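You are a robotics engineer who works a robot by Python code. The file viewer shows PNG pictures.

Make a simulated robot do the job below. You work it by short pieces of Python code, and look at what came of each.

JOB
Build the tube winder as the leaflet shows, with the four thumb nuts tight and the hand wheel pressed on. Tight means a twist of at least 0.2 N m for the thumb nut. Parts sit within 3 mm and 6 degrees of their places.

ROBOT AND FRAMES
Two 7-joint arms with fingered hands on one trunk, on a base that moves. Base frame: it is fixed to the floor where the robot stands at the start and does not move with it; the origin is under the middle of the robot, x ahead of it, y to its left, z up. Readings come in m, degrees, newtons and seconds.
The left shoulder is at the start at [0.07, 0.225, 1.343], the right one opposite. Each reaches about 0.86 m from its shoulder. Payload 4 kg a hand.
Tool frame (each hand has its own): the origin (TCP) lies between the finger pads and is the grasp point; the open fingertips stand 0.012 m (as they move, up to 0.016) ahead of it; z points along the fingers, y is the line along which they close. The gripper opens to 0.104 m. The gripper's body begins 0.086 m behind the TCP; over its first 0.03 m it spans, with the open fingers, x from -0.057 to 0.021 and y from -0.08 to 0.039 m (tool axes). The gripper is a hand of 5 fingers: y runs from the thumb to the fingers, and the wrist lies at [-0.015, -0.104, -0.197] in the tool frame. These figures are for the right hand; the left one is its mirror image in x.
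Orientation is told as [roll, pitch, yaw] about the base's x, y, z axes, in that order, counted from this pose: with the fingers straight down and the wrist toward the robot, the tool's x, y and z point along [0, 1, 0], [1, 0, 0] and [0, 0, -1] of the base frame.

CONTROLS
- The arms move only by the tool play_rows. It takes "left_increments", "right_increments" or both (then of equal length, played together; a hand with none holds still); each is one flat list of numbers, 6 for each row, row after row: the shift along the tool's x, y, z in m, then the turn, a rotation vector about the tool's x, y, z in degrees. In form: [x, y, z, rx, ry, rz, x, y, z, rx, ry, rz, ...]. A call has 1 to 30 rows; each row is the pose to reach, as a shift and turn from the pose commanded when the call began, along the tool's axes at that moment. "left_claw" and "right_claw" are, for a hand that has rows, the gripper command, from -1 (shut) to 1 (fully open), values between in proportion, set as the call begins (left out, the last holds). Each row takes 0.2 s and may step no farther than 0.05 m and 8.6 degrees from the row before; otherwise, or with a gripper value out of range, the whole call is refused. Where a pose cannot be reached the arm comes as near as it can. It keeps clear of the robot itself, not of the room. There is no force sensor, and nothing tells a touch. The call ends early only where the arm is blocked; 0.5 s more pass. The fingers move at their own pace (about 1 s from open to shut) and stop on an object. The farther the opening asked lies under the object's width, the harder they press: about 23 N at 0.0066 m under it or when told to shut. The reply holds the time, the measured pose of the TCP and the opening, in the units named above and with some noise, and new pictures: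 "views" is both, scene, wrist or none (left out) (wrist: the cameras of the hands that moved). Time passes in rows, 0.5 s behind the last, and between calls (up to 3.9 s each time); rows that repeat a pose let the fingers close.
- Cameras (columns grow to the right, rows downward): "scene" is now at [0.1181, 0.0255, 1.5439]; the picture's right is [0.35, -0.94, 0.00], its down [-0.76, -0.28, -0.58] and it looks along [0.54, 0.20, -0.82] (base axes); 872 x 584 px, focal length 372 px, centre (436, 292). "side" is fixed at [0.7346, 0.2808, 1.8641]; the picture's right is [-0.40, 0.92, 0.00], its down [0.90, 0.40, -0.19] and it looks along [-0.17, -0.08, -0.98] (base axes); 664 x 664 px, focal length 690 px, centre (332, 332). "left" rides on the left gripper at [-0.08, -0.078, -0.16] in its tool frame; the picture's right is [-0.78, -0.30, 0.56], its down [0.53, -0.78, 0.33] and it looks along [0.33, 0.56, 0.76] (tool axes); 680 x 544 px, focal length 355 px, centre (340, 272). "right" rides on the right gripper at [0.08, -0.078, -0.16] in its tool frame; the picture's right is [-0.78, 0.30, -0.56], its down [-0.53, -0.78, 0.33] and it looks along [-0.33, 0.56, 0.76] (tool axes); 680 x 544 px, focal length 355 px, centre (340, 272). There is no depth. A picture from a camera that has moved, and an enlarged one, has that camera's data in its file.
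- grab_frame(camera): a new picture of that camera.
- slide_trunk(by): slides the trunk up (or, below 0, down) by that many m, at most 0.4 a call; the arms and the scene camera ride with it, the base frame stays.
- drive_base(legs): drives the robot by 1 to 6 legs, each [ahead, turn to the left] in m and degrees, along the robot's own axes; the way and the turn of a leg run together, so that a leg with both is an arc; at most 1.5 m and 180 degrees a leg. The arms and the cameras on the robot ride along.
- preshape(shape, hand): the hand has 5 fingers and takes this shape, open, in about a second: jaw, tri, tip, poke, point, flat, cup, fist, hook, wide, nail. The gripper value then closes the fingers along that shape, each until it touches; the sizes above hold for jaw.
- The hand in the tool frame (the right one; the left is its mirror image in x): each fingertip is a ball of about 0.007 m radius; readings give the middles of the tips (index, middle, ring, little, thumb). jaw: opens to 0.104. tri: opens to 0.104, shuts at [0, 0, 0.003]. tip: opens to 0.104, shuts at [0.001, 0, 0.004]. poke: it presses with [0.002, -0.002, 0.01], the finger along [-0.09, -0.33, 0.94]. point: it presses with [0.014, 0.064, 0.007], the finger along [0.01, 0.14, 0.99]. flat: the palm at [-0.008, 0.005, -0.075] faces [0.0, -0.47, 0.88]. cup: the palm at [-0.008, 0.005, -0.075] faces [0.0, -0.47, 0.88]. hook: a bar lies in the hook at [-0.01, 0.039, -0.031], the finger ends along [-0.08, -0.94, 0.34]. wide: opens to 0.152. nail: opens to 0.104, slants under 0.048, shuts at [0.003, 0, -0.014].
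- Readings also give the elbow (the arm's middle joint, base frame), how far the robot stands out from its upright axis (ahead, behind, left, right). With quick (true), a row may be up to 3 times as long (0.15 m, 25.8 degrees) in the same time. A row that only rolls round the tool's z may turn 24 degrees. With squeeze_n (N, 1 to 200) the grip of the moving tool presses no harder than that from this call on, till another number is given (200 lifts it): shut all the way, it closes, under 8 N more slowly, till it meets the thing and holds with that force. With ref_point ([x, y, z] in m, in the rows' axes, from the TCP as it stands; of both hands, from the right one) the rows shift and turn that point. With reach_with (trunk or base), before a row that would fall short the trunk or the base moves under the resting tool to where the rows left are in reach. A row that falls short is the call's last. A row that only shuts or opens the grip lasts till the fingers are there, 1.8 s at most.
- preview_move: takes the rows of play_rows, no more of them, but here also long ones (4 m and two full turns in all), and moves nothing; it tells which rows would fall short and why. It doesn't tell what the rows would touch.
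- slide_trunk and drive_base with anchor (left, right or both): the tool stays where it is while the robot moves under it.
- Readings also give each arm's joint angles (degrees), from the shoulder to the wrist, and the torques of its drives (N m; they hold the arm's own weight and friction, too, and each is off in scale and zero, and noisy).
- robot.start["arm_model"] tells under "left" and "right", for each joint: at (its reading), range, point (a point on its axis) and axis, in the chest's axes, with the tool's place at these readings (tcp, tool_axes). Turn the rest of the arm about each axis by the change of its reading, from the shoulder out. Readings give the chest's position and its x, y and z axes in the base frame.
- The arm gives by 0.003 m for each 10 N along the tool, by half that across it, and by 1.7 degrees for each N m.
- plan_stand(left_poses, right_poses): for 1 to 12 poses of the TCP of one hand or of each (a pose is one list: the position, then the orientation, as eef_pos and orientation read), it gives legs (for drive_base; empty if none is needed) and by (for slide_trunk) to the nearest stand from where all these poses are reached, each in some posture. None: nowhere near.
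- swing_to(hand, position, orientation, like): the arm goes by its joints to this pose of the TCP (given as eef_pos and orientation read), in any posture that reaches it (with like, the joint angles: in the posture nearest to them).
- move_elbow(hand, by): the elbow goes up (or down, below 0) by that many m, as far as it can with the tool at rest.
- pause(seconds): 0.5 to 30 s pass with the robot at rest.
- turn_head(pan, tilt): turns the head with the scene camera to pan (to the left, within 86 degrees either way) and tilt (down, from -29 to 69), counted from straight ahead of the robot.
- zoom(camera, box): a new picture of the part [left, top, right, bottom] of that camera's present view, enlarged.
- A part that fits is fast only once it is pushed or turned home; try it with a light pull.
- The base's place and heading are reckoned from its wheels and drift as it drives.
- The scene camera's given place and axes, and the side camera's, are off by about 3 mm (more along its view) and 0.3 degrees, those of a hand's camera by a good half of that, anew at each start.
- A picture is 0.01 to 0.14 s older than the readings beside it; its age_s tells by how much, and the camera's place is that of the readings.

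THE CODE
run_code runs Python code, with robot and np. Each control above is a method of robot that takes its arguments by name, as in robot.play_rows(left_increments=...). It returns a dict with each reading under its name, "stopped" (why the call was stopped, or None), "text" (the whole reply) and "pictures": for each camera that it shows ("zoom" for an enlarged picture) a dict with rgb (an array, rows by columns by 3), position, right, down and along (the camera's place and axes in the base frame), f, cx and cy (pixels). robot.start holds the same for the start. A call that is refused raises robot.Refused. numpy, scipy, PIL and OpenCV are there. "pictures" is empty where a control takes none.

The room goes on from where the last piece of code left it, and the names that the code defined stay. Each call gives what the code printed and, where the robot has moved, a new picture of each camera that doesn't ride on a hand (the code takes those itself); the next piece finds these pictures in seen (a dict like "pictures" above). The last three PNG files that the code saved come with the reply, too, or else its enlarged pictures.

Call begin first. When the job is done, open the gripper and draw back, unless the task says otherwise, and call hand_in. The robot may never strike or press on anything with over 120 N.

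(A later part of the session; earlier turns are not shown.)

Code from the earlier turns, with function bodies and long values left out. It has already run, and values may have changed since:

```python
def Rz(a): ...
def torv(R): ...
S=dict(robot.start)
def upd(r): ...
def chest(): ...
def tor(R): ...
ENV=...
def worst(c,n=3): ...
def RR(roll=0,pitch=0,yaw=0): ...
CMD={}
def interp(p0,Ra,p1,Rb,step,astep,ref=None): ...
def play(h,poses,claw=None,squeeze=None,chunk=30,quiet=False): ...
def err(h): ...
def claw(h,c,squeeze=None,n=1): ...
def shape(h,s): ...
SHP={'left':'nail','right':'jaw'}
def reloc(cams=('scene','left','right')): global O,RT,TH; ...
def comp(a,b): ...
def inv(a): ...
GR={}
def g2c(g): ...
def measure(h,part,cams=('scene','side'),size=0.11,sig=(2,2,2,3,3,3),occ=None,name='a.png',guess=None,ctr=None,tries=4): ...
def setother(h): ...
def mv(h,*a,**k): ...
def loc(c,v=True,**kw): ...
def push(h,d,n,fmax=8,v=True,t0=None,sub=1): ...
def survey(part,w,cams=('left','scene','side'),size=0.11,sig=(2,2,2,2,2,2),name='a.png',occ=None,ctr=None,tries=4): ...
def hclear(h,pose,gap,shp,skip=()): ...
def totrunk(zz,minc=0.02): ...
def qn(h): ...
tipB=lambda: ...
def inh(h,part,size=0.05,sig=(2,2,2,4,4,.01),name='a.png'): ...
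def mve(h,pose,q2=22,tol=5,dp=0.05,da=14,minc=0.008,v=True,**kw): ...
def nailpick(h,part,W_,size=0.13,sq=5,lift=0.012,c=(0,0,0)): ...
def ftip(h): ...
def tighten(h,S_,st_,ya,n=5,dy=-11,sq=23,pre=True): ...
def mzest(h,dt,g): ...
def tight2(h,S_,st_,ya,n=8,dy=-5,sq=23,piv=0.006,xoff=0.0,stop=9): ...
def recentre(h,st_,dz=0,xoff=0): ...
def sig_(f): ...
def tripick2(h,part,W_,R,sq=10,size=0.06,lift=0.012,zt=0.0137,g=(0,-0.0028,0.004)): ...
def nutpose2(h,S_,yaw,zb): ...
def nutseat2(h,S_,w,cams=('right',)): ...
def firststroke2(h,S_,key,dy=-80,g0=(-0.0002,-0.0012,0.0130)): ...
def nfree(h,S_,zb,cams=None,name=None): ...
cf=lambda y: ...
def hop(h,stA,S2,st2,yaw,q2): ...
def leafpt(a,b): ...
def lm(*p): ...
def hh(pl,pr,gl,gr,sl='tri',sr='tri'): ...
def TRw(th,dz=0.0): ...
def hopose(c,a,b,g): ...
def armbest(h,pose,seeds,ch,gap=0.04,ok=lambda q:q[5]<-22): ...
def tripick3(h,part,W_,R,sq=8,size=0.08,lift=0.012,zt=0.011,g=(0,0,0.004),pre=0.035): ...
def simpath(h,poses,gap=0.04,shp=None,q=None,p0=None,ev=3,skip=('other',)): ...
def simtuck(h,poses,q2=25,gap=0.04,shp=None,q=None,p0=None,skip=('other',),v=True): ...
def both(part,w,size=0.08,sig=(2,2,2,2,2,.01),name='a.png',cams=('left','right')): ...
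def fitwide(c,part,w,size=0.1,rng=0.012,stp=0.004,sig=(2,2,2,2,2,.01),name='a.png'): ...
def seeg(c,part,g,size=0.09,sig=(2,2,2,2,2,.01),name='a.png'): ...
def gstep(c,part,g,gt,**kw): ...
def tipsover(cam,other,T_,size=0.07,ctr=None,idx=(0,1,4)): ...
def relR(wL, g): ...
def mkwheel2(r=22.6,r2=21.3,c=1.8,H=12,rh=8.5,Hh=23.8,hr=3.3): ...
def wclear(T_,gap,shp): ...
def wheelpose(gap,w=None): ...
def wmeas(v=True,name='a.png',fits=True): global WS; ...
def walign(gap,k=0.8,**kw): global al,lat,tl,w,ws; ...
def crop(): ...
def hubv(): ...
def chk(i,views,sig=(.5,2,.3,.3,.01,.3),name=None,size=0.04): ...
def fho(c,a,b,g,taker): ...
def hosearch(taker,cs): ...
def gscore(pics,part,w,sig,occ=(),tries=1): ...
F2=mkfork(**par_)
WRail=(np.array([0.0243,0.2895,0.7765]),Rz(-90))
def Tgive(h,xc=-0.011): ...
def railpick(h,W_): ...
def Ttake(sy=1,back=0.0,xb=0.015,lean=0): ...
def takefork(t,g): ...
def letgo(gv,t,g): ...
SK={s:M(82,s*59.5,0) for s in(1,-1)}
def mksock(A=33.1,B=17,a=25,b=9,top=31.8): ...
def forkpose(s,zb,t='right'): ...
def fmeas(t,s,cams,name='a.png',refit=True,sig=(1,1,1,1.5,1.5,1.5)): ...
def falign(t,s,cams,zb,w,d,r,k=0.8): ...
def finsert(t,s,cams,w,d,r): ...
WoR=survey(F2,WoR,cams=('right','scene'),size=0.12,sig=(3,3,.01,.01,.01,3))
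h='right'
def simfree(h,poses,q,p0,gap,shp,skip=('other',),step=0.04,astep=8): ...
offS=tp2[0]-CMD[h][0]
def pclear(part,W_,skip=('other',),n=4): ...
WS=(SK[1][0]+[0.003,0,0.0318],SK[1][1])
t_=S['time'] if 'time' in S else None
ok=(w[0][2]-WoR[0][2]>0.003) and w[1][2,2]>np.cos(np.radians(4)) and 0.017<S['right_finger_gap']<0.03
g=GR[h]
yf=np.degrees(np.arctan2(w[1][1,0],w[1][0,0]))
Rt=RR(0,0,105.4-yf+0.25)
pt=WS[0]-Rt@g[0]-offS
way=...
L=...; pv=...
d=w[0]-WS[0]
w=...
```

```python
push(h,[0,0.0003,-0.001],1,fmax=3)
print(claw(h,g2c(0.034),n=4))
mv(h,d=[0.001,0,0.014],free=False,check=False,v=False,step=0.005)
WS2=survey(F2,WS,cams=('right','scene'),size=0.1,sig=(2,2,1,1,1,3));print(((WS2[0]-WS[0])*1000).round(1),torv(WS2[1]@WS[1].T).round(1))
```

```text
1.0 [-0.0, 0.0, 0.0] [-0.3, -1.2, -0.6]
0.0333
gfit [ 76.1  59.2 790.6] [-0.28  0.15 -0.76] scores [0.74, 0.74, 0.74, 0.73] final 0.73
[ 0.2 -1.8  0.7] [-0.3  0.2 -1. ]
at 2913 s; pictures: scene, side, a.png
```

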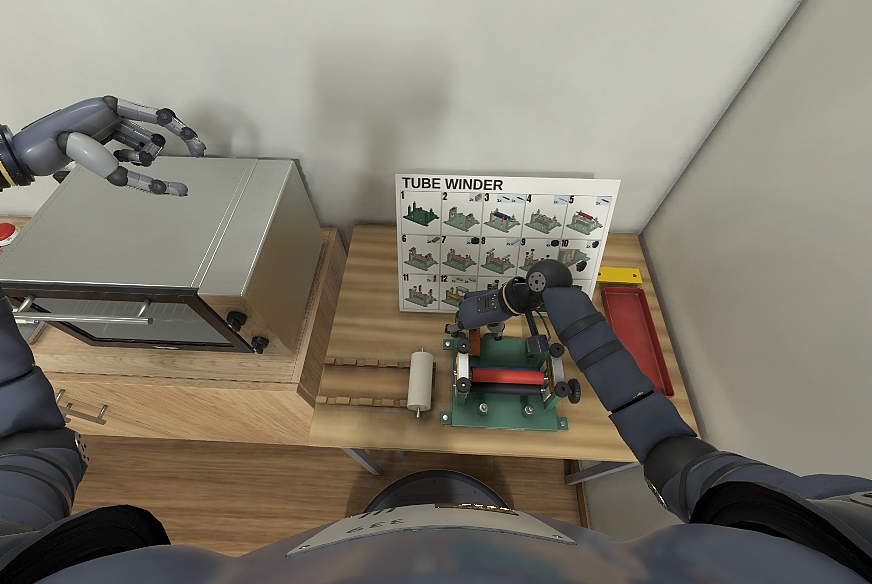

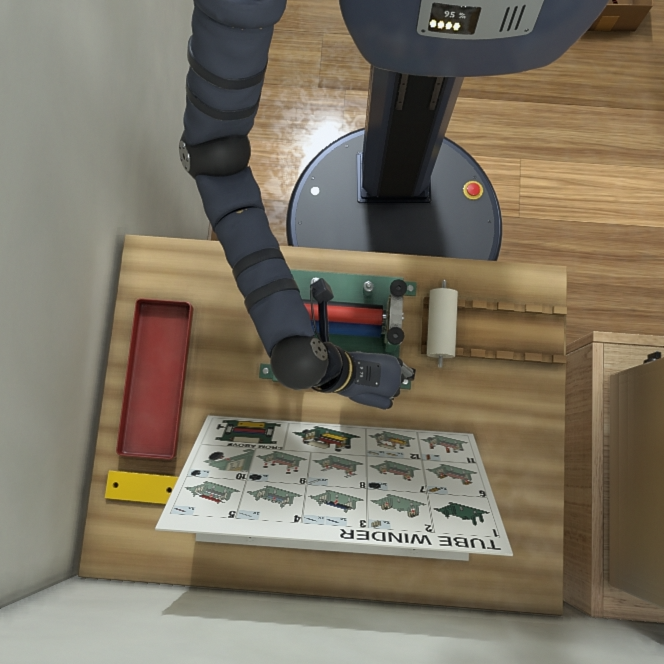

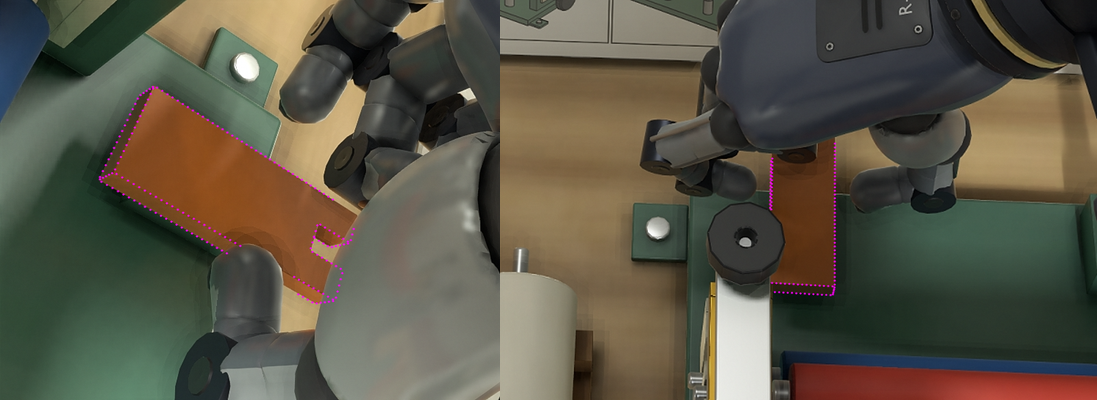

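```python
mv(h,np.array([0.088,0.055,0.85]),RR(0,0,90),step=0.015,minc=0.004,v=False)
mv(h,np.array([0.088,0.055,0.90]),RR(0,0,90),step=0.02,minc=0.004,v=False)
shape(h,'tri');print(claw(h,g2c(0.036),n=3))
def sidepick(h,part,W_,T0,size=0.09,sq=8,pre=0.022,oy=-0.0008):
    gt=inv(T0);P_=comp(W_,T0);mv(h,P_[0]+[0,0,pre],P_[1],free=False,check=False,v=False,step=0.012)
    g=seeg(h,part,(gt[0]+[0,0,pre],gt[1]),size=size,sig=(1.5,1.5,1.5,.7,.7,1),name=None)
    for zz in(0.008,0.0):g=gstep(h,part,g,(gt[0]+[0,oy,zz],gt[1]),size=size,sig=(1,1,1,.7,.7,1),name=None)
    print(claw(h,-1,squeeze=sq,n=5),ftip(h));mv(h,d=[0,0,0.008],free=False,check=False,v=False,step=0.004)
    GR[h]=seeg(h,part,g,size=size,sig=(1,1,1,2,2,2),name=None);upd(robot.pause(seconds=4));GR[h]=seeg(h,part,GR[h],size=size,sig=(1,1,1,2,2,2))
T0=(np.array([-0.0015,0,0.0074]),RR(0,0,90));P_=comp(WS2,T0)
print(worst(hclear(h,P_,0.036,'tri',('other',)),3))
mv(h,P_[0]+[0.004,0,0.045],P_[1],step=0.02,minc=0.004,v=False)
sidepick(h,F2,WS2,T0)
```

```text
0.0368
[(0.0074, 'socks', 33), (0.0139, 'NutLB', 11), (0.0168, 'plate', 33)]
gfit [ 78.2  58.  790. ] [-0.5  -0.11 -0.76] scores [0.71, 0.71, 0.71, 0.71, 0.71] final 0.71
right [-3.3 -1.  29.4] [ 0.001  0.    -1.   ] [-1.     0.001 -0.001]
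gfit [ 78.7  58.6 790.1] [-0.39 -0.28 -0.89] scores [0.65, 0.65, 0.65, 0.65, 0.65] final 0.65
right [-2.  -0.6 15.3] [ 0.003 -0.002 -1.   ] [-1.     0.    -0.003]
gfit [ 79.3  59.  788.7] [ 0.24  0.18 -0.71] scores [0.64, 0.64, 0.64, 0.64, 0.63] final 0.63
right [-0.8 -0.9  8.3] [-0.004 -0.004 -1.   ] [-1.     0.003  0.004]
0.0217 [[8.1, 17.5, 4.5], [-9.3, 17.3, 3.8], [0.4, -17.4, 3.0]]
gfit [ 77.8  59.1 796.4] [ 0.37  0.3  -1.7 ] scores [0.58, 0.58, 0.58, 0.58, 0.58] final 0.58
right [-1.5 -0.8  8.5] [-0.005 -0.007 -1.   ] [-1.    -0.015  0.005]
gfit [ 78.   59.  796.5] [ 0.08  0.34 -1.14] scores [0.58, 0.58, 0.58, 0.58, 0.58] final 0.58
right [-1.6 -0.9  8.3] [-0.006 -0.002 -1.   ] [-1.    -0.005  0.006]
at 2929 s; pictures: scene, side, a.png
```

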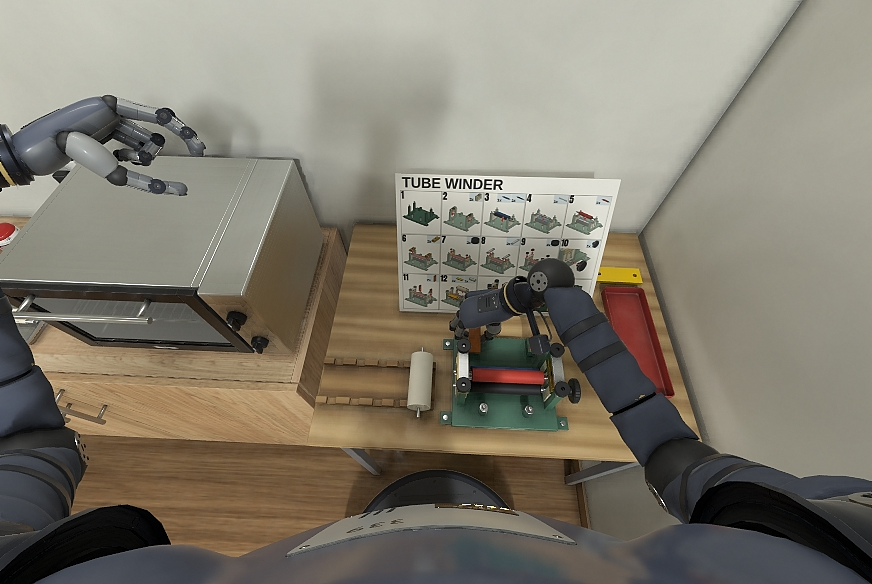

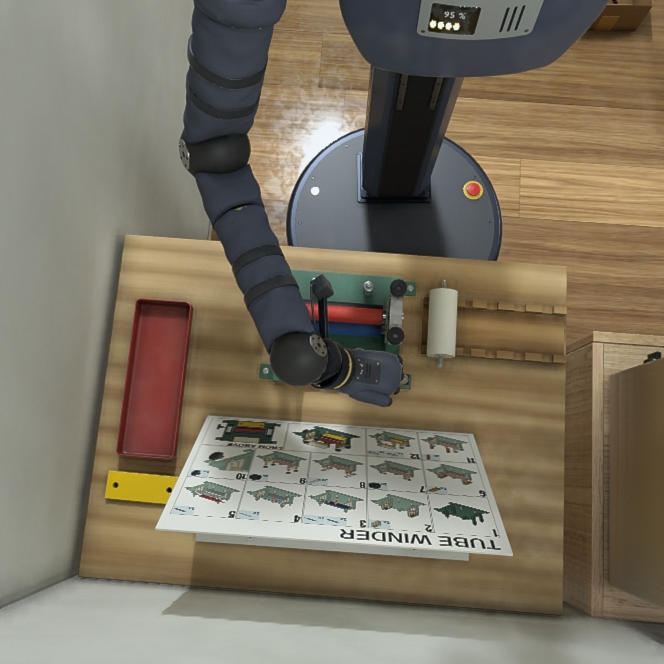

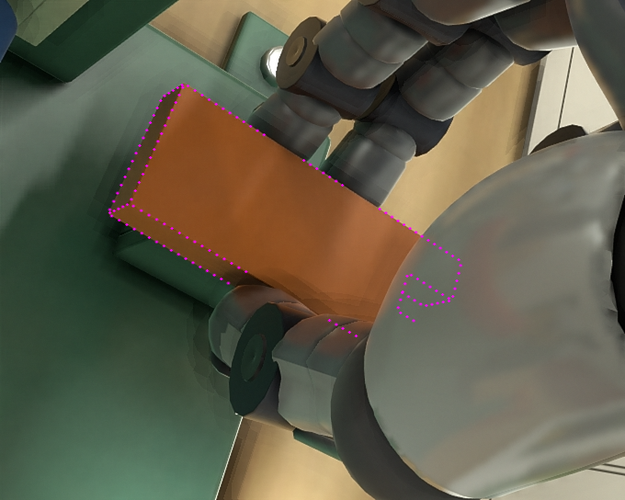

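```python
ENV.pop('orangeR',None)
P1=(CMD[h][0]+[0.012,-0.004,0.02],CMD[h][1]);P2=(np.array([0.095,0.05,0.96]),RR(0,0,88))
for a in list(interp(*CMD[h],*P1,0.01,5))+list(interp(*P1,*P2,0.02,5)):print(a[0].round(3),pclear(F2,comp(a,GR[h]),n=2),worst(hclear(h,a,0.022,'tri',('other',)),2))
mv(h,*P1,step=0.008,minc=0.004,v=False);mve(h,P2,q2=18,tol=6)
totrunk(1.245)
PR_=comp(WRail,inv(GR[h]))
print(simtuck(h,[(np.array([0.07,0.1,0.91]),RR(0,0,30)),(np.array([0.04,0.24,0.89]),RR(0,0,3)),(PR_[0]+[0,0,0.03],PR_[1]),PR_],q2=20,gap=0.022))
```

```text
[0.081 0.058 0.813] [(0.0134, 'socks'), (0.017, 'postL')] [(0.0116, 'socks', 33), (0.0246, 'NutLB', 23)]
[0.085 0.056 0.819] [(0.0201, 'socks'), (0.0212, 'postL')] [(0.0178, 'socks', 26), (0.0287, 'NutLB', 23)]
[0.089 0.055 0.826] [(0.0255, 'postL'), (0.0268, 'socks')] [(0.0242, 'socks', 26), (0.0327, 'NutLB', 22)]
[0.09  0.054 0.845] [(0.0258, 'BarL'), (0.0265, 'postL')] [(0.0342, 'NutLB', 22), (0.0373, 'BarL', 24)]
[0.091 0.054 0.864] [(0.0249, 'BarL'), (0.0256, 'NutLB')] [(0.0357, 'NutLB', 24), (0.0383, 'BarL', 26)]
[0.092 0.053 0.883] [(0.0265, 'NutLB'), (0.029, 'postL')] [(0.038, 'NutLB', 26), (0.0425, 'BarL', 26)]
[0.092 0.052 0.903] [(0.0336, 'NutLB'), (0.0375, 'postL')] [(0.0442, 'NutLB', 26), (0.0497, 'postL', 26)]
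[0.093 0.051 0.922] [(0.0477, 'NutLB'), (0.052, 'postL')] [(0.0559, 'NutLB', 26), (0.0615, 'postL', 26)]
[0.094 0.051 0.941] [(0.0644, 'NutLB'), (0.0688, 'postL')] [(0.0706, 'NutLB', 26), (0.0762, 'postL', 26)]
[0.095 0.05  0.96 ] [(0.0822, 'NutLB'), (0.0866, 'postL')] [(0.0869, 'NutLB', 26), (0.0924, 'postL', 26)]
right [0.095  0.0501 0.9599] [ 0.  0. 88.] q [ 23.  19. -20. 106.  58. -96. -46.] (0.065, 'torso', 'up3') [(0.0869, 'NutLB', 26), (0.0922, 'postL', 26)] err [-0.4  1.1 -1.1]
trunk by -0.055 (0.048, 'NutLB', 'hand26')
t 2935.2 chest [-0.371   0.1114  1.2484] head 4.93 stopped None
left [0.0988 0.4398 1.1455] [-45.  -19.9 -11.2] gap 0.0386 tri q [21.8, 36.8, 20.7, 107.0, 91.2, -85.9, 8.4] elb [-0.223  0.553  1.014]
right [0.0944 0.0508 0.9049] [ 0.   0.  88.1] gap 0.0215 tri q [22.7, 18.4, -19.6, 106.0, 58.0, -96.2, -46.6] elb [-0.134 -0.193  0.965]
trunk stopped: None
[0.089 0.061 0.906] [20, 20, -22, 111, 52, -91, -34]  (0.056, 'torso') (0.063, 'torso') [(0.0453, 'NutLB', 26)]
[0.085 0.07  0.907] [18, 20, -25, 116, 44, -87, -20]  (0.055, 'torso') (0.062, 'torso') [(0.0452, 'NutLB', 26)]
[0.08  0.08  0.908] [17, 20, -28, 120, 34, -86, -6]  (0.053, 'torso') (0.06, 'torso') [(0.0372, 'NutLB', 19)]
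[0.075 0.09  0.909] [18, 21, -35, 123, 25, -86, 11]  (0.049, 'torso') (0.063, 'torso') [(0.0304, 'NutLB', 19)]
[0.07 0.1  0.91] [20, 21, -42, 124, 16, -89, 27]  (0.05, 'torso') (0.064, 'torso') [(0.0277, 'NutLB', 19)]
[0.06  0.147 0.903] [32, 20, -60, 120, 10, -93, 51]  (0.039, 'torso') (0.069, 'torso') [(0.0444, 'NutLB', 19)]
[0.05  0.193 0.897] [49, 14, -81, 114, 15, -97, 78]  (0.045, 'torso') (0.077, 'torso') [(0.0761, 'paper', 19)]
[0.04 0.24 0.89] [53, 4, -86, 104, 16, -102, 91]  (0.053, 'torso') (0.061, 'torso') [(0.0885, 'paper', 33)]
[0.033 0.266 0.852] [50, -1, -89, 96, 13, -99, 94]  (0.047, 'torso') (0.047, 'torso') [(0.0624, 'rails', 19)]
[0.025 0.291 0.815] [47, -6, -92, 86, 10, -95, 96]  (0.033, 'torso') (0.033, 'torso') [(0.025, 'rails', 26)]
[0.025 0.291 0.785] [45, -6, -94, 82, 9, -91, 97]  (0.029, 'torso') (0.029, 'torso') [(0.0021, 'rails', 26)]
(0.0021, 12.67381572368295, array([ 45.0141,  -6.3557, -93.8512,  82.0011,   8.8288, -90.8775,  97.0307]))
at 2935 s; pictures: scene, side
```

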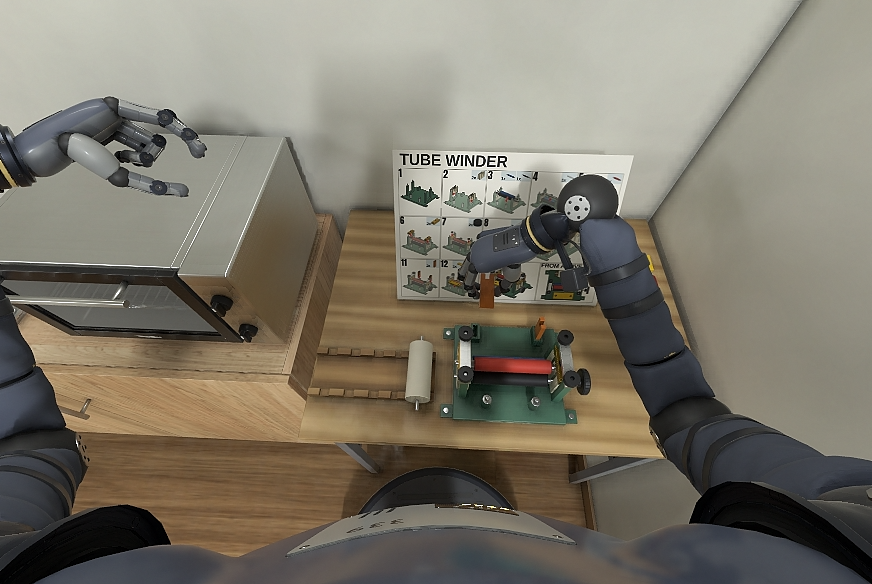

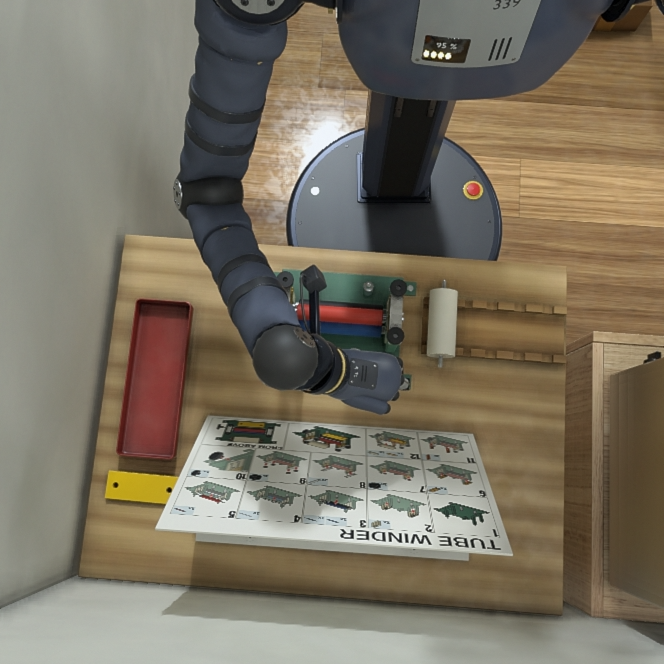

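```python
mve(h,(np.array([0.075,0.1,0.925]),RR(0,0,30)),q2=20)
mve(h,(np.array([0.04,0.24,0.89]),RR(0,0,3)),q2=20,dp=0.035)
mve(h,(PR_[0]+[0,0,0.02],PR_[1]),q2=20,dp=0.035)
w=measure(h,F2,cams=('scene','side'),size=0.12,sig=(2,2,2,2,2,2));print(((w[0]-WRail[0])*1000).round(1),torv(w[1]@WRail[1].T).round(1),(GR[h][0]*1000).round(1))
```

```text
right [0.0751 0.1001 0.925 ] [ 0.  0. 30.] q [ 19.  16. -36. 125.  15. -93.  21.] (0.051, 'torso', 'up3') [(0.0438, 'NutLB', 19), (0.0495, 'postL', 19)] err [ 0.6  0.5 -0.1]
right [0.0399 0.2399 0.89  ] [ 0. -0.  3.] q [  56.    4.  -89.  105.   20. -102.   95.] (0.065, 'torso', 'up3') [(0.0881, 'paper', 33), (0.1, 'rails', 19)] err [-1.  -1.  -0.1]
right [0.0251 0.2912 0.8047] [-0.4  0.1  0.3] q [ 47.  -6. -93.  85.  11. -94.  97.] (0.032, 'torso', 'up3') [(0.0148, 'rails', 26), (0.0356, 'table', 26)] err [-0.7  0.3 -0.4]
gfit [ 24.5 289.9 794.9] [  0.7   -1.03 -88.9 ] scores [0.57, 0.57, 0.57, 0.57] final 0.56
[ 0.2  0.4 18.4] [-1.  -0.7  1.1] [-1.1 -0.8  9.3]
at 2952 s; pictures: scene, side, a.png
```

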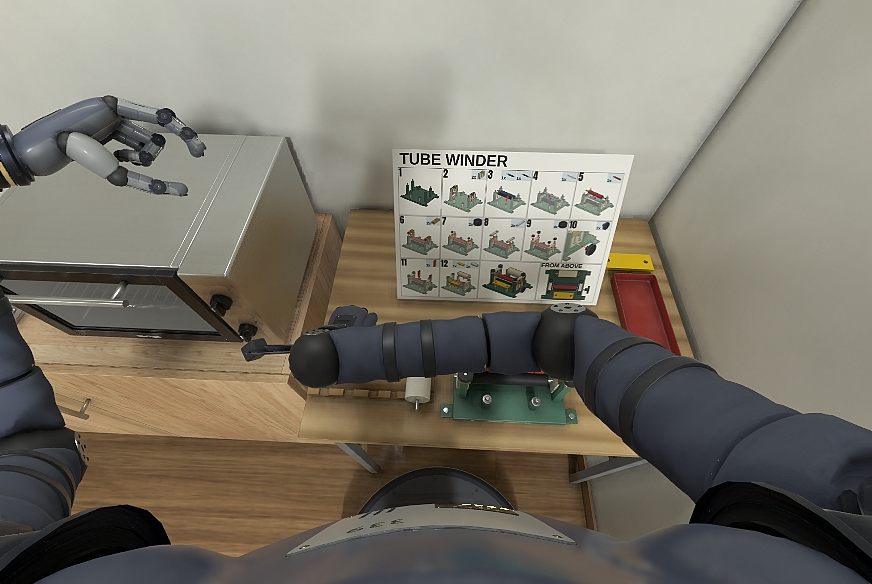

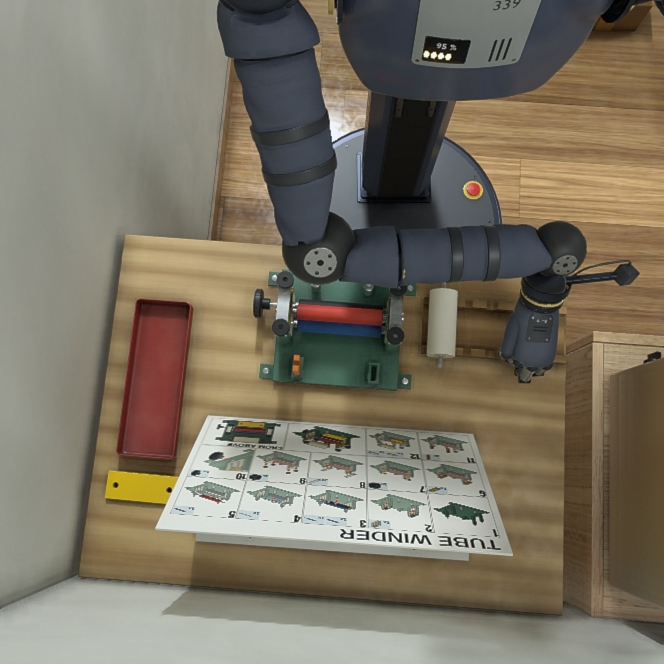

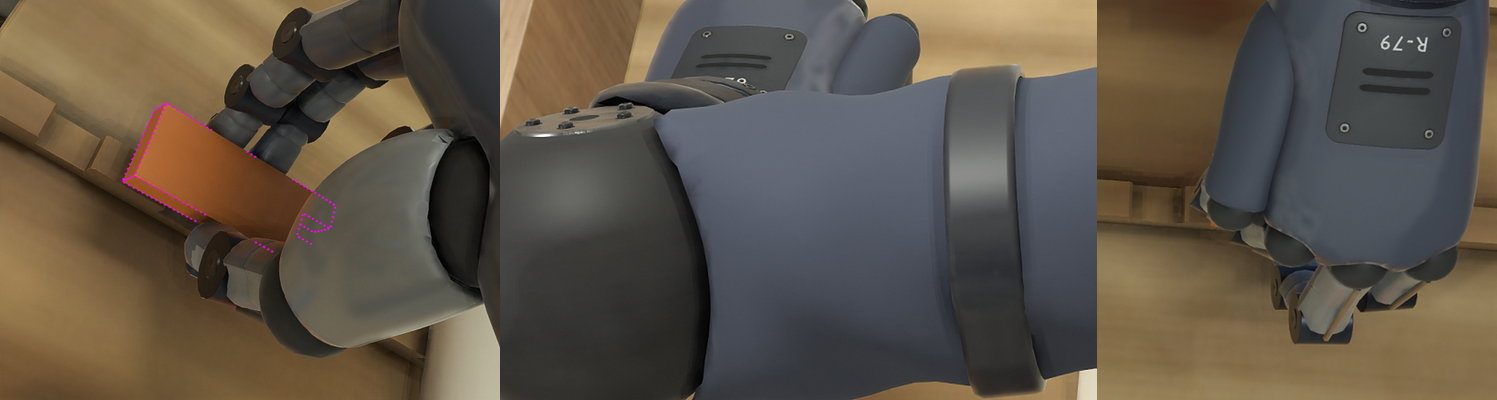

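```python
mv(h,d=[0,0,-0.014],free=False,check=False,v=False,step=0.005)
ok=push(h,[0,0,-0.008],6,fmax=3);print(ok,err(h))
g=seeg(h,F2,GR[h],size=0.09,sig=(1,1,1,2,2,2))
```

```text
1.3 [-0.0, 0.0, 0.0] [-0.7, -0.9, -0.3]
2.7 [0.2, -0.8, -0.0] [0.4, -0.5, 0.5]
4.0 [0.3, -0.8, -0.1] [0.9, -0.3, 0.9]
5.3 [0.2, -1.0, 0.2] [0.2, -0.7, 0.8]
6.7 [0.1, 0.1, -0.9] [0.4, 0.4, 0.5]
8.0 [0.1, 1.2, -0.2] [0.1, -0.1, -1.2]
True (array([ 0.1, -0.1, -1.2]), array([-0.12, -0.01,  0.13]))
gfit [ 24.1 289.6 773.7] [  1.38   1.95 -90.17] scores [0.58, 0.58, 0.58, 0.58, 0.58] final 0.57
right [-0.9 -1.1  9.1] [-0.043 -0.025 -0.999] [-0.999 -0.008  0.043]
at 2956 s; pictures: scene, side, a.png
```

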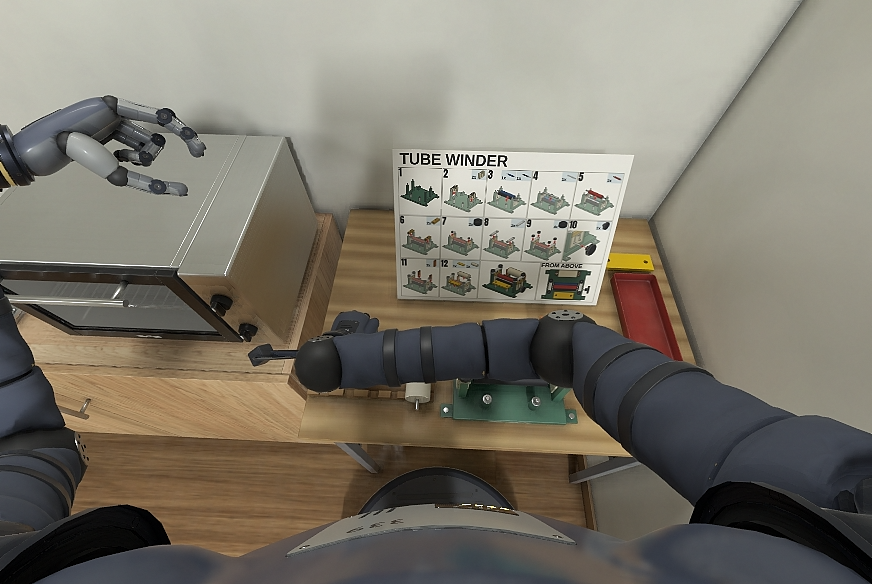

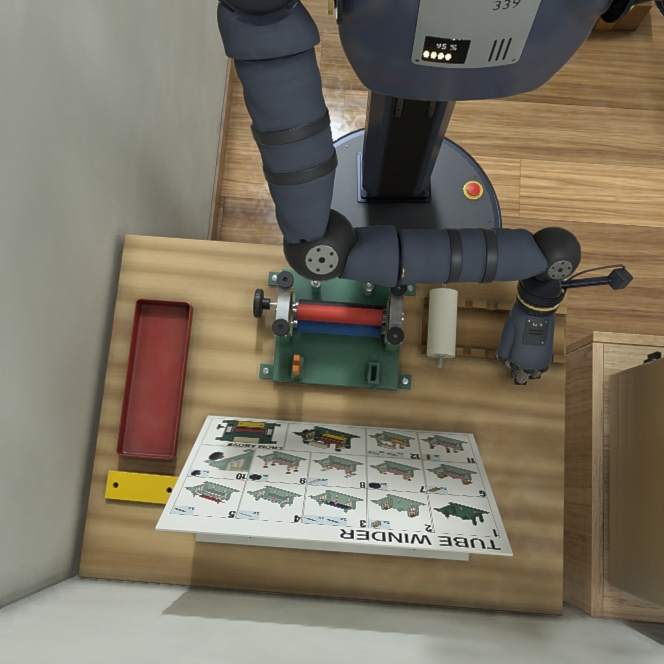

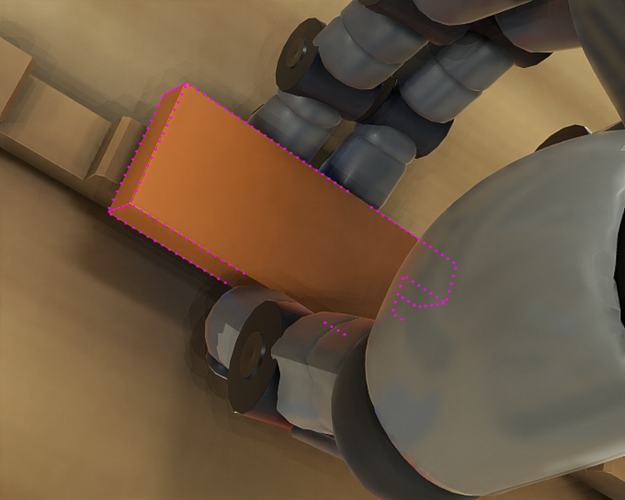

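```python
ok=push(h,[0,0,-0.003],3,fmax=2.5);print(ok,err(h))
g=seeg(h,F2,g,size=0.12,sig=(1,1,1,2,2,2))
```

```text
1.0 [-0.0, 0.0, 0.0] [0.3, -0.1, -0.6]
2.0 [1.9, -1.6, 1.2] [-0.2, -1.3, 0.5]
3.0 [1.1, -2.7, 3.4] [-0.2, -1.1, 1.2]
contact at (np.float64(3.0), [1.1, -2.7, 3.4], [-0.2, -1.1, 1.2])
False (array([-0.2, -1.1,  1.2]), array([-0.12, -0.11,  0.23]))
gfit [ 24.7 289.5 772.1] [  1.8    0.83 -89.45] scores [0.59, 0.59, 0.59, 0.59, 0.59] final 0.58
right [-1.2 -0.8  9.1] [-0.023 -0.033 -0.999] [-1.     0.002  0.023]
at 2957 s; pictures: scene, side, a.png
```

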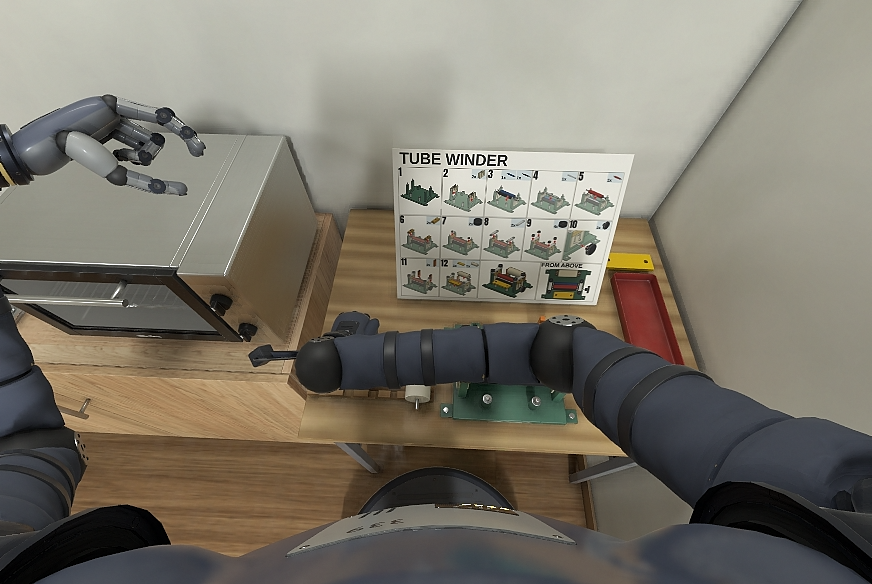

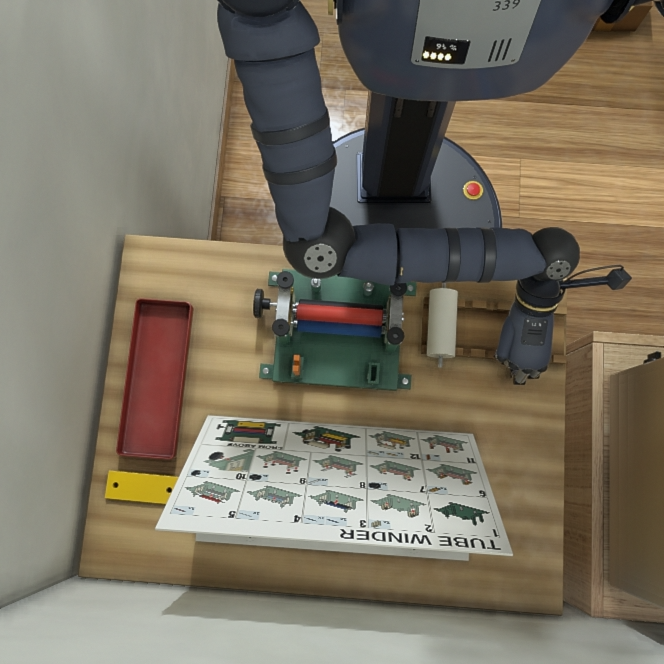

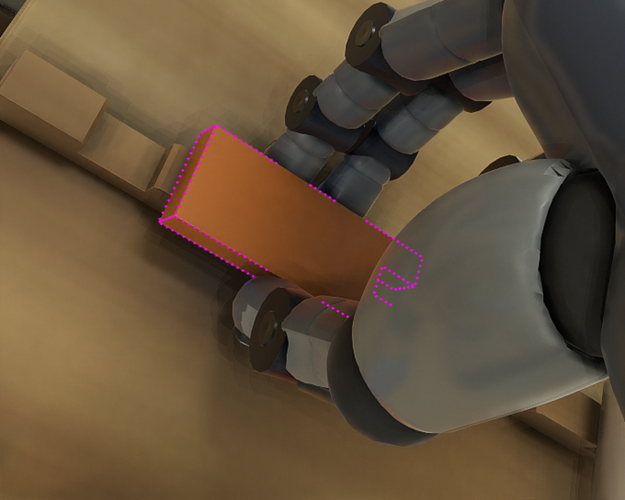

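```python
mv(h,d=[0,0,0.001],free=False,check=False,v=False)
print(claw(h,g2c(0.038),n=4))
g=seeg(h,F2,g,size=0.12,sig=(1,1,1,2,2,2),name=None)
mv(h,d=[0,0,0.03],free=False,check=False,v=False,step=0.008)
g=seeg(h,F2,(g[0]+[0,0,0.03],g[1]),size=0.12,sig=(2,2,2,2,2,2),name='b.png')
mve(h,(np.array([0.04,0.24,0.89]),RR(0,0,3)),q2=20,dp=0.035)
mve(h,(np.array([0.075,0.1,0.93]),RR(0,0,30)),q2=20,dp=0.035)
mve(h,(np.array([0.07,-0.05,0.92]),RR(0,0,70)),q2=24,dp=0.04)
totrunk(1.341)
```

```text
0.0358
gfit [ 24.3 289.7 772.2] [  1.8    1.11 -89.27] scores [0.63, 0.63, 0.63, 0.63, 0.63] final 0.62
right [-1.1 -1.2  8.9] [-0.028 -0.034 -0.999] [-1.     0.005  0.028]
gfit [ 22.6 289.6 773. ] [  0.95  -0.48 -89.98] scores [0.8, 0.8, 0.8, 0.8, 0.8] final 0.8
right [-0.3 -2.  36.8] [-0.002 -0.018 -1.   ] [-1.    -0.006  0.002]
right [0.04 0.24 0.89] [0. 0. 3.] q [  54.    4.  -87.  104.   18. -102.   92.] (0.062, 'torso', 'up3') [(0.0905, 'paper', 33), (0.1, 'rails', 19)] err [0.2 0.4 0.1]
right [0.0751 0.0999 0.9301] [-0. -0. 30.] q [ 22.  19. -40. 125.  17. -93.  26.] (0.061, 'torso', 'up3') [(0.046, 'NutLB', 19), (0.0514, 'postL', 19)] err [ 0.3 -1.   1.1]
right [ 0.0699 -0.0501  0.9201] [-0.  0. 70.] q [ 10.  25.  -1. 120.  58. -98. -38.] (0.072, 'torso', 'up3') [(0.0403, 'NutRB', 19), (0.0458, 'postR', 19)] err [-0.6 -0.4  0.8]
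trunk by 0.095 (0.041, 'NutRB', 'hand19')
t 2982.8 chest [-0.3715  0.1116  1.3407] head 4.93 stopped None
left [0.0996 0.4399 1.2405] [-45.1 -20.  -11.1] gap 0.0386 tri q [22.1, 36.9, 20.7, 106.9, 91.2, -86.0, 8.6] elb [-0.225  0.555  1.107]
right [ 0.0702 -0.0503  1.015 ] [-0.1  0.2 69.7] gap 0.0358 tri q [9.4, 24.6, -1.5, 119.7, 57.6, -97.9, -38.3] elb [-0.204 -0.24   1.048]
trunk stopped: None
at 2983 s; pictures: scene, side, b.png
```

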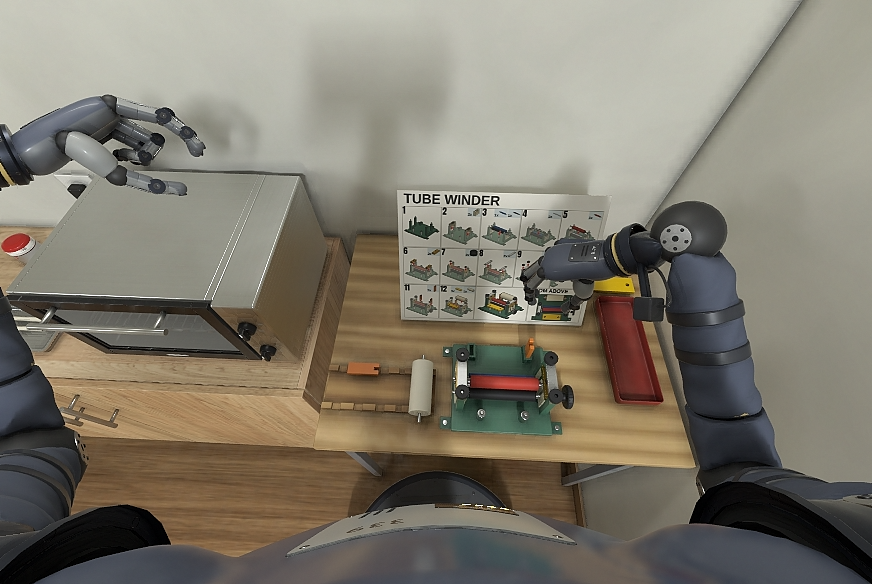

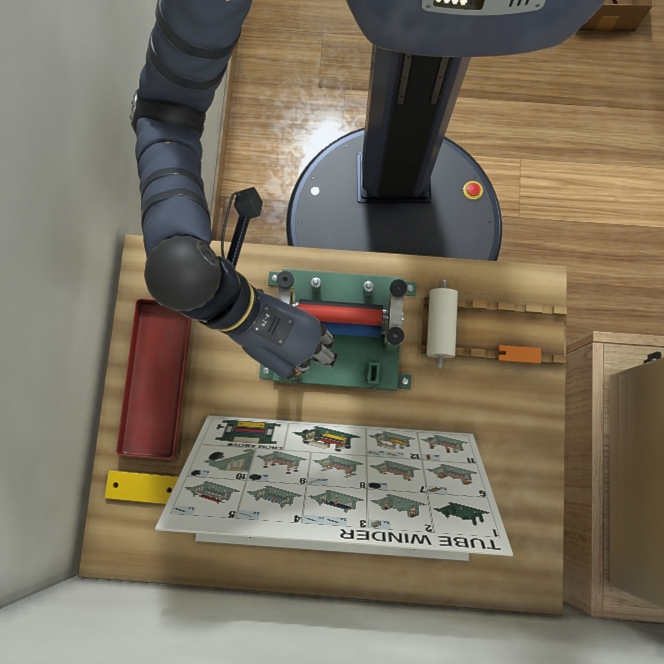

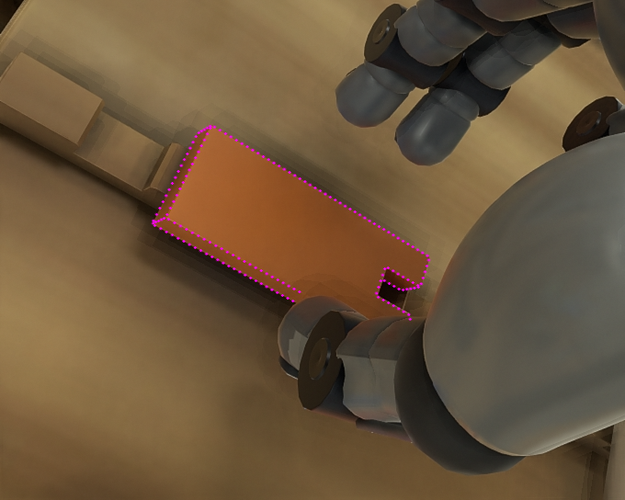

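```python
reloc(('scene',))
Wr2=survey(F2,WRail,cams=('scene','side'),size=0.12,sig=(3,3,1,.5,.5,3));print(Wr2[0],torv(Wr2[1]@WRail[1].T))
h='left';setother(h);Pg=comp(Wr2,Tgive(h))
print(Pg[0],tor(Pg[1]))
print(simtuck(h,[(np.array([0.06,0.31,1.08]),RR(-20,-5,-5)),(Pg[0]+[0,0,0.12],Pg[1]),(Pg[0]+[0,0,0.03],Pg[1])],q2=28,gap=0.036))
```

```text
scene 95 dp [-0.1  0.2  0.5] dr [ 0.   -0.01 -0.01] 0.04
reloc yaw -0.009 t [-0.1  0.2  0. ]
gfit [ 23. 290. 775.] [  0.14   0.4  -89.7 ] scores [0.82, 0.81, 0.81, 0.81] final 0.81
[0.023 0.29  0.775] [ 0.3999 -0.1435  0.3021]
[0.0229 0.301  0.7824] [ 0.3996 -0.1446  0.3016]
[0.092 0.414 1.208] [21, 28, 22, 114, 78, -93, 11]  (0.105, 'torso') (0.089, 'torso') [(0.2031, 'oven', 19)]
[0.084 0.388 1.176] [16, 29, 17, 121, 72, -89, 14]  (0.083, 'torso') (0.089, 'torso') [(0.1773, 'oven', 19)]
[0.076 0.362 1.144] [12, 28, 11, 127, 63, -88, 18]  (0.083, 'torso') (0.083, 'torso') [(0.1576, 'oven', 19)]
[0.068 0.336 1.112] [10, 27, 4, 131, 52, -87, 22]  (0.078, 'torso') (0.078, 'torso') [(0.1397, 'oven', 45)]
[0.06 0.31 1.08] [8, 28, -6, 133, 40, -86, 28]  (0.071, 'torso') (0.079, 'torso') [(0.1269, 'oven', 45)]
[0.051 0.308 1.036] [3, 27, -11, 133, 30, -83, 27]  (0.075, 'torso') (0.075, 'torso') [(0.099, 'oven', 45)]
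[0.041 0.305 0.991] [0, 29, -18, 131, 21, -79, 31]  (0.07, 'torso') (0.078, 'torso') [(0.081, 'oven', 45)]
[0.032 0.303 0.947] [-3, 27, -23, 128, 10, -76, 31]  (0.072, 'torso') (0.072, 'torso') [(0.0792, 'oven', 13)]
[0.023 0.301 0.902] [-4, 27, -30, 123, 0, -74, 36]  (0.065, 'torso') (0.071, 'torso') [(0.0796, 'oven', 13)]
[0.023 0.301 0.857] [-4, 29, -34, 116, -2, -66, 40]  (0.069, 'torso') (0.074, 'torso') [(0.0678, 'rails', 26)]
[0.023 0.301 0.812] [-5, 27, -35, 108, -5, -58, 41]  (0.07, 'torso') (0.07, 'torso') [(0.0247, 'rails', 26)]
(0.0247, 10.528162977847984, array([ -4.9174,  27.0457, -34.8959, 107.8465,  -4.9976, -57.9819,  41.3013]))
at 2983 s; pictures: a.png
```

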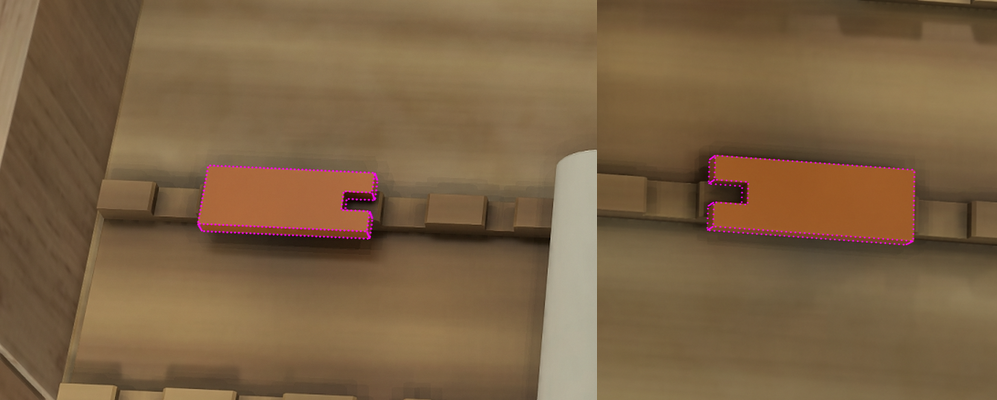

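```python
Wr2=(Wr2[0],WRail[1]@Rz(0.3));Pg=comp(Wr2,Tgive(h))
mve(h,(np.array([0.06,0.31,1.08]),RR(-20,-5,-5)),q2=28,tol=7)
mve(h,(Pg[0]+[0,0,0.12],Pg[1]),q2=28,tol=7)
print(claw(h,g2c(0.036),n=3),SHP[h])
mve(h,(Pg[0]+[0,0,0.04],Pg[1]),q2=28,tol=7)
railpick(h,Wr2)
```

```text
left [0.06   0.31   1.0801] [-20.  -5.  -5.] q [  8.  24.  -4. 134.  39. -88.  25.] (0.069, 'torso', 'up3') [(0.127, 'oven', 45), (0.2174, 'leaf', 31)] err [0.2 0.2 0.5]
left [0.0229 0.301  0.9022] [-0.   0.   0.3] q [ -4.  28. -30. 123.   1. -73.  36.] (0.072, 'torso', 'up3') [(0.0789, 'oven', 13), (0.1122, 'rails', 33)] err [-0.4 -0.1 -1. ]
0.0353 tri
left [0.023  0.301  0.8223] [0.  0.  0.3] q [ -7.  25. -31. 110.  -4. -59.  37.] (0.065, 'torso', 'up3') [(0.0338, 'rails', 33), (0.0533, 'table', 26)] err [ 0.7 -0.1 -0.2]
gfit [ 22.7 288.6 774.6] [ -0.1    0.28 -89.85] scores [0.75, 0.75, 0.75, 0.75, 0.75] final 0.74
left [-10.4  -0.8  29.6] [-0.005  0.001 -1.   ] [-1.    -0.002  0.005]
gfit [ 22.9 290.4 774.8] [  0.07   0.42 -89.69] scores [0.78, 0.78, 0.78, 0.77, 0.77] final 0.77
left [-11.2  -0.9  15.7] [-0.001 -0.002 -1.   ] [-1.    -0.001  0.001]
gfit [ 23.2 290.7 773.9] [  0.55   0.38 -89.66] scores [0.74, 0.74, 0.74, 0.74, 0.73] final 0.74
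left [-11.5  -0.6   7.4] [ 0.001 -0.01  -1.   ] [-1.    -0.001 -0.001]
0.0208 [[-8.0, 16.0, 3.8], [7.5, 16.1, 4.2], [0.5, -19.2, 3.0]]
gfit [ 21.7 289.8 783.6] [  0.38  -0.17 -89.21] scores [0.69, 0.69, 0.68, 0.68, 0.68] final 0.67
left [-11.3  -1.2   8. ] [ 0.01  -0.008 -1.   ] [-1.     0.006 -0.01 ]
gfit [ 21.8 289.8 783. ] [ -0.02   0.74 -89.12] scores [0.7, 0.69, 0.69, 0.69, 0.69] final 0.68
left [-11.3  -1.2   8.3] [-0.005 -0.001 -1.   ] [-1.     0.008  0.005]
at 3005 s; pictures: scene, side, a.png
```

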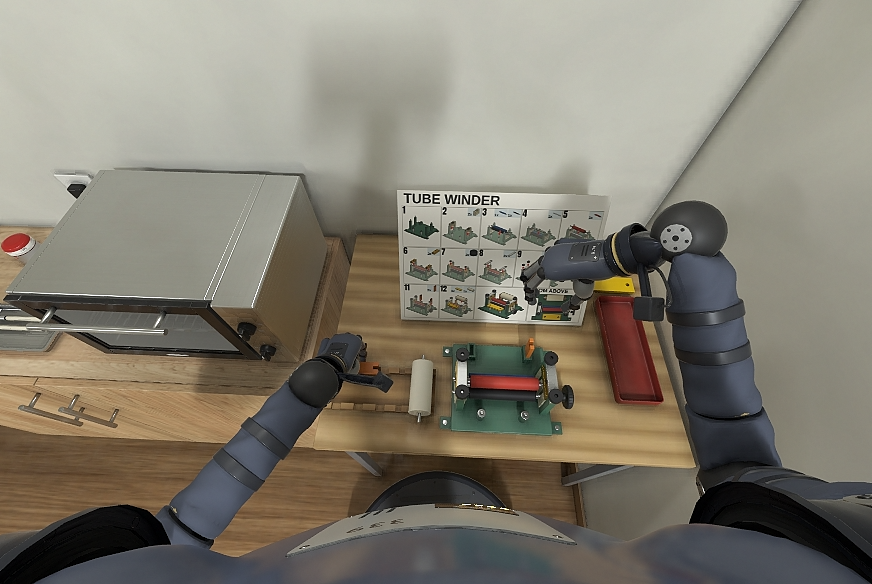

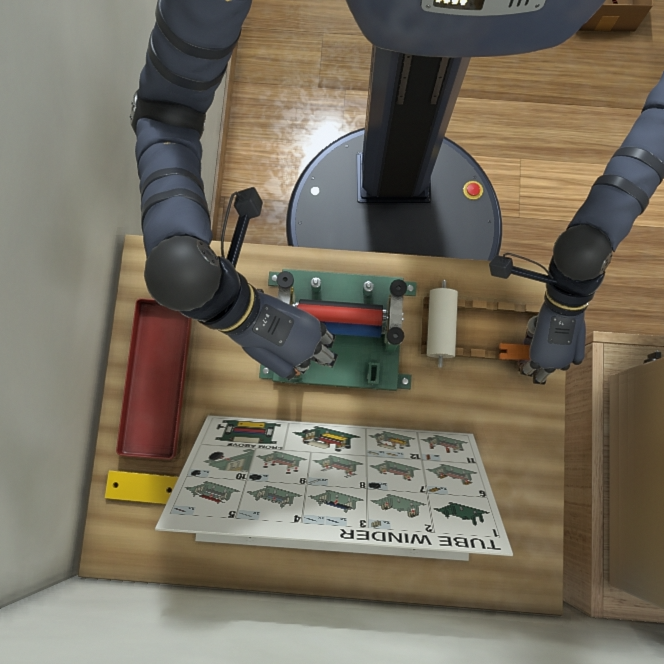

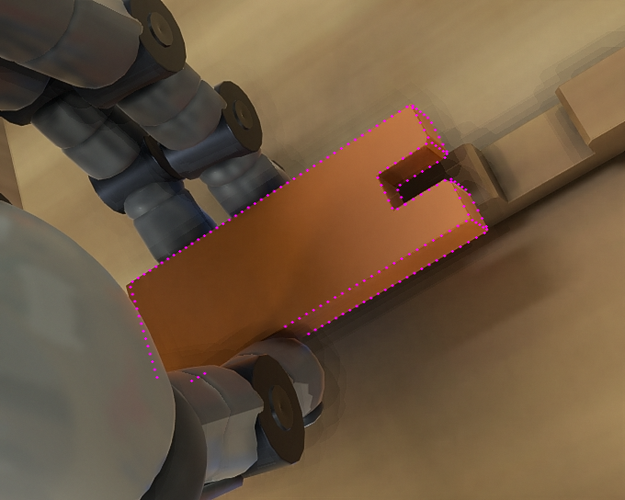

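```python
Wf=fho([0.05,0.11,0.96],0,45,-12,'right');PG=comp(Wf,inv(GR['left']))
setother('left');print(PG[0],tor(PG[1]))
print(simtuck('left',[(np.array([0.025,0.29,0.92]),RR(0,0,0)),PG],q2=30,gap=0.021,skip=()))
setother('right');PT=comp(Wf,Ttake(1,0.05));print(PT[0],tor(PT[1]))
mn,mj,q_=simtuck('right',[PT],q2=22,gap=0.026,shp='tip')
print(hh(PG,PT,0.021,0.026,'tri','tip'),hh(PG,comp(Wf,Ttake(1,0)),0.021,0.026,'tri','tip'))
for zb in(46,12.5):
    P_=comp(forkpose(1,zb,'right'),Ttake(1,0));print(P_[0],worst(hclear('right',P_,0.026,'tip',('other',)),3),armbest('right',P_,[q_],chest()))
```

```text
[0.0541 0.1233 0.9578] [-45.3077  -0.2698 -12.3802]
[0.024 0.298 0.835] [-3, 29, -37, 112, -3, -62, 43]  (0.065, 'torso') (0.076, 'torso') [(0.0441, 'rails', 26)]
[0.024 0.294 0.877] [-2, 30, -36, 119, -1, -69, 42]  (0.078, 'torso') (0.078, 'torso') [(0.0864, 'oven', 13)]
[0.025 0.29  0.92 ] [1, 30, -35, 125, 2, -77, 40]  (0.078, 'torso') (0.078, 'torso') [(0.0915, 'oven', 13)]
[0.032 0.248 0.929] [4, 31, -36, 124, 13, -71, 43]  (0.074, 'torso') (0.08, 'torso') [(0.1159, 'oven', 10)]
[0.04  0.207 0.939] [5, 29, -35, 121, 24, -65, 42]  (0.076, 'torso') (0.076, 'torso') [(0.112, 'NutLB', 26)]
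[0.047 0.165 0.948] [10, 31, -40, 116, 34, -54, 44]  (0.07, 'torso') (0.081, 'torso') [(0.0907, 'NutLB', 26)]
[0.054 0.123 0.958] [14, 30, -44, 110, 46, -43, 41]  (0.075, 'torso') (0.08, 'torso') [(0.0777, 'NutLB', 19)]
(0.0441, 18.83148614560318, array([ 14.1834,  29.6941, -44.3665, 110.0064,  46.0316, -43.401 ,  41.3383]))
[0.0405 0.0655 1.0114] [  0. -45.  78.]
[ 0.063 -0.021  1.014] [4, 21, 2, 120, 63, -91, -44]  (0.061, 'torso') (0.061, 'torso') [(0.1308, 'NutRB', 19)]
[0.055 0.008 1.013] [-1, 23, 1, 119, 73, -79, -50]  (0.048, 'torso') (0.064, 'torso') [(0.136, 'NutRB', 19)]
[0.048 0.037 1.012] [-4, 21, 0, 116, 83, -72, -60]  (0.051, 'torso') (0.059, 'torso') [(0.1264, 'NutLB', 19)]
[0.041 0.065 1.011] [-6, 21, -4, 111, 96, -64, -73]  (0.044, 'torso') (0.059, 'torso') [(0.1139, 'NutLB', 19)]
(0.0584, 27, 26) (0.0186, 27, 26)
[0.0729 0.061  0.8553] [(0.0233, 'NutLB', 24), (0.026, 'BarL', 27), (0.0288, 'postL', 24)] (90, [17, 23, -33, 92, 59, -73, -58], (0.067, 'torso', 'up3'))
[0.0729 0.061  0.8218] [(0.0219, 'socks', 26), (0.0232, 'NutLB', 23), (0.025, 'BarL', 22)] (90, [15, 21, -33, 86, 58, -69, -63], (0.062, 'torso', 'up3'))
at 3005 s; pictures: none, as the robot has not moved
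```

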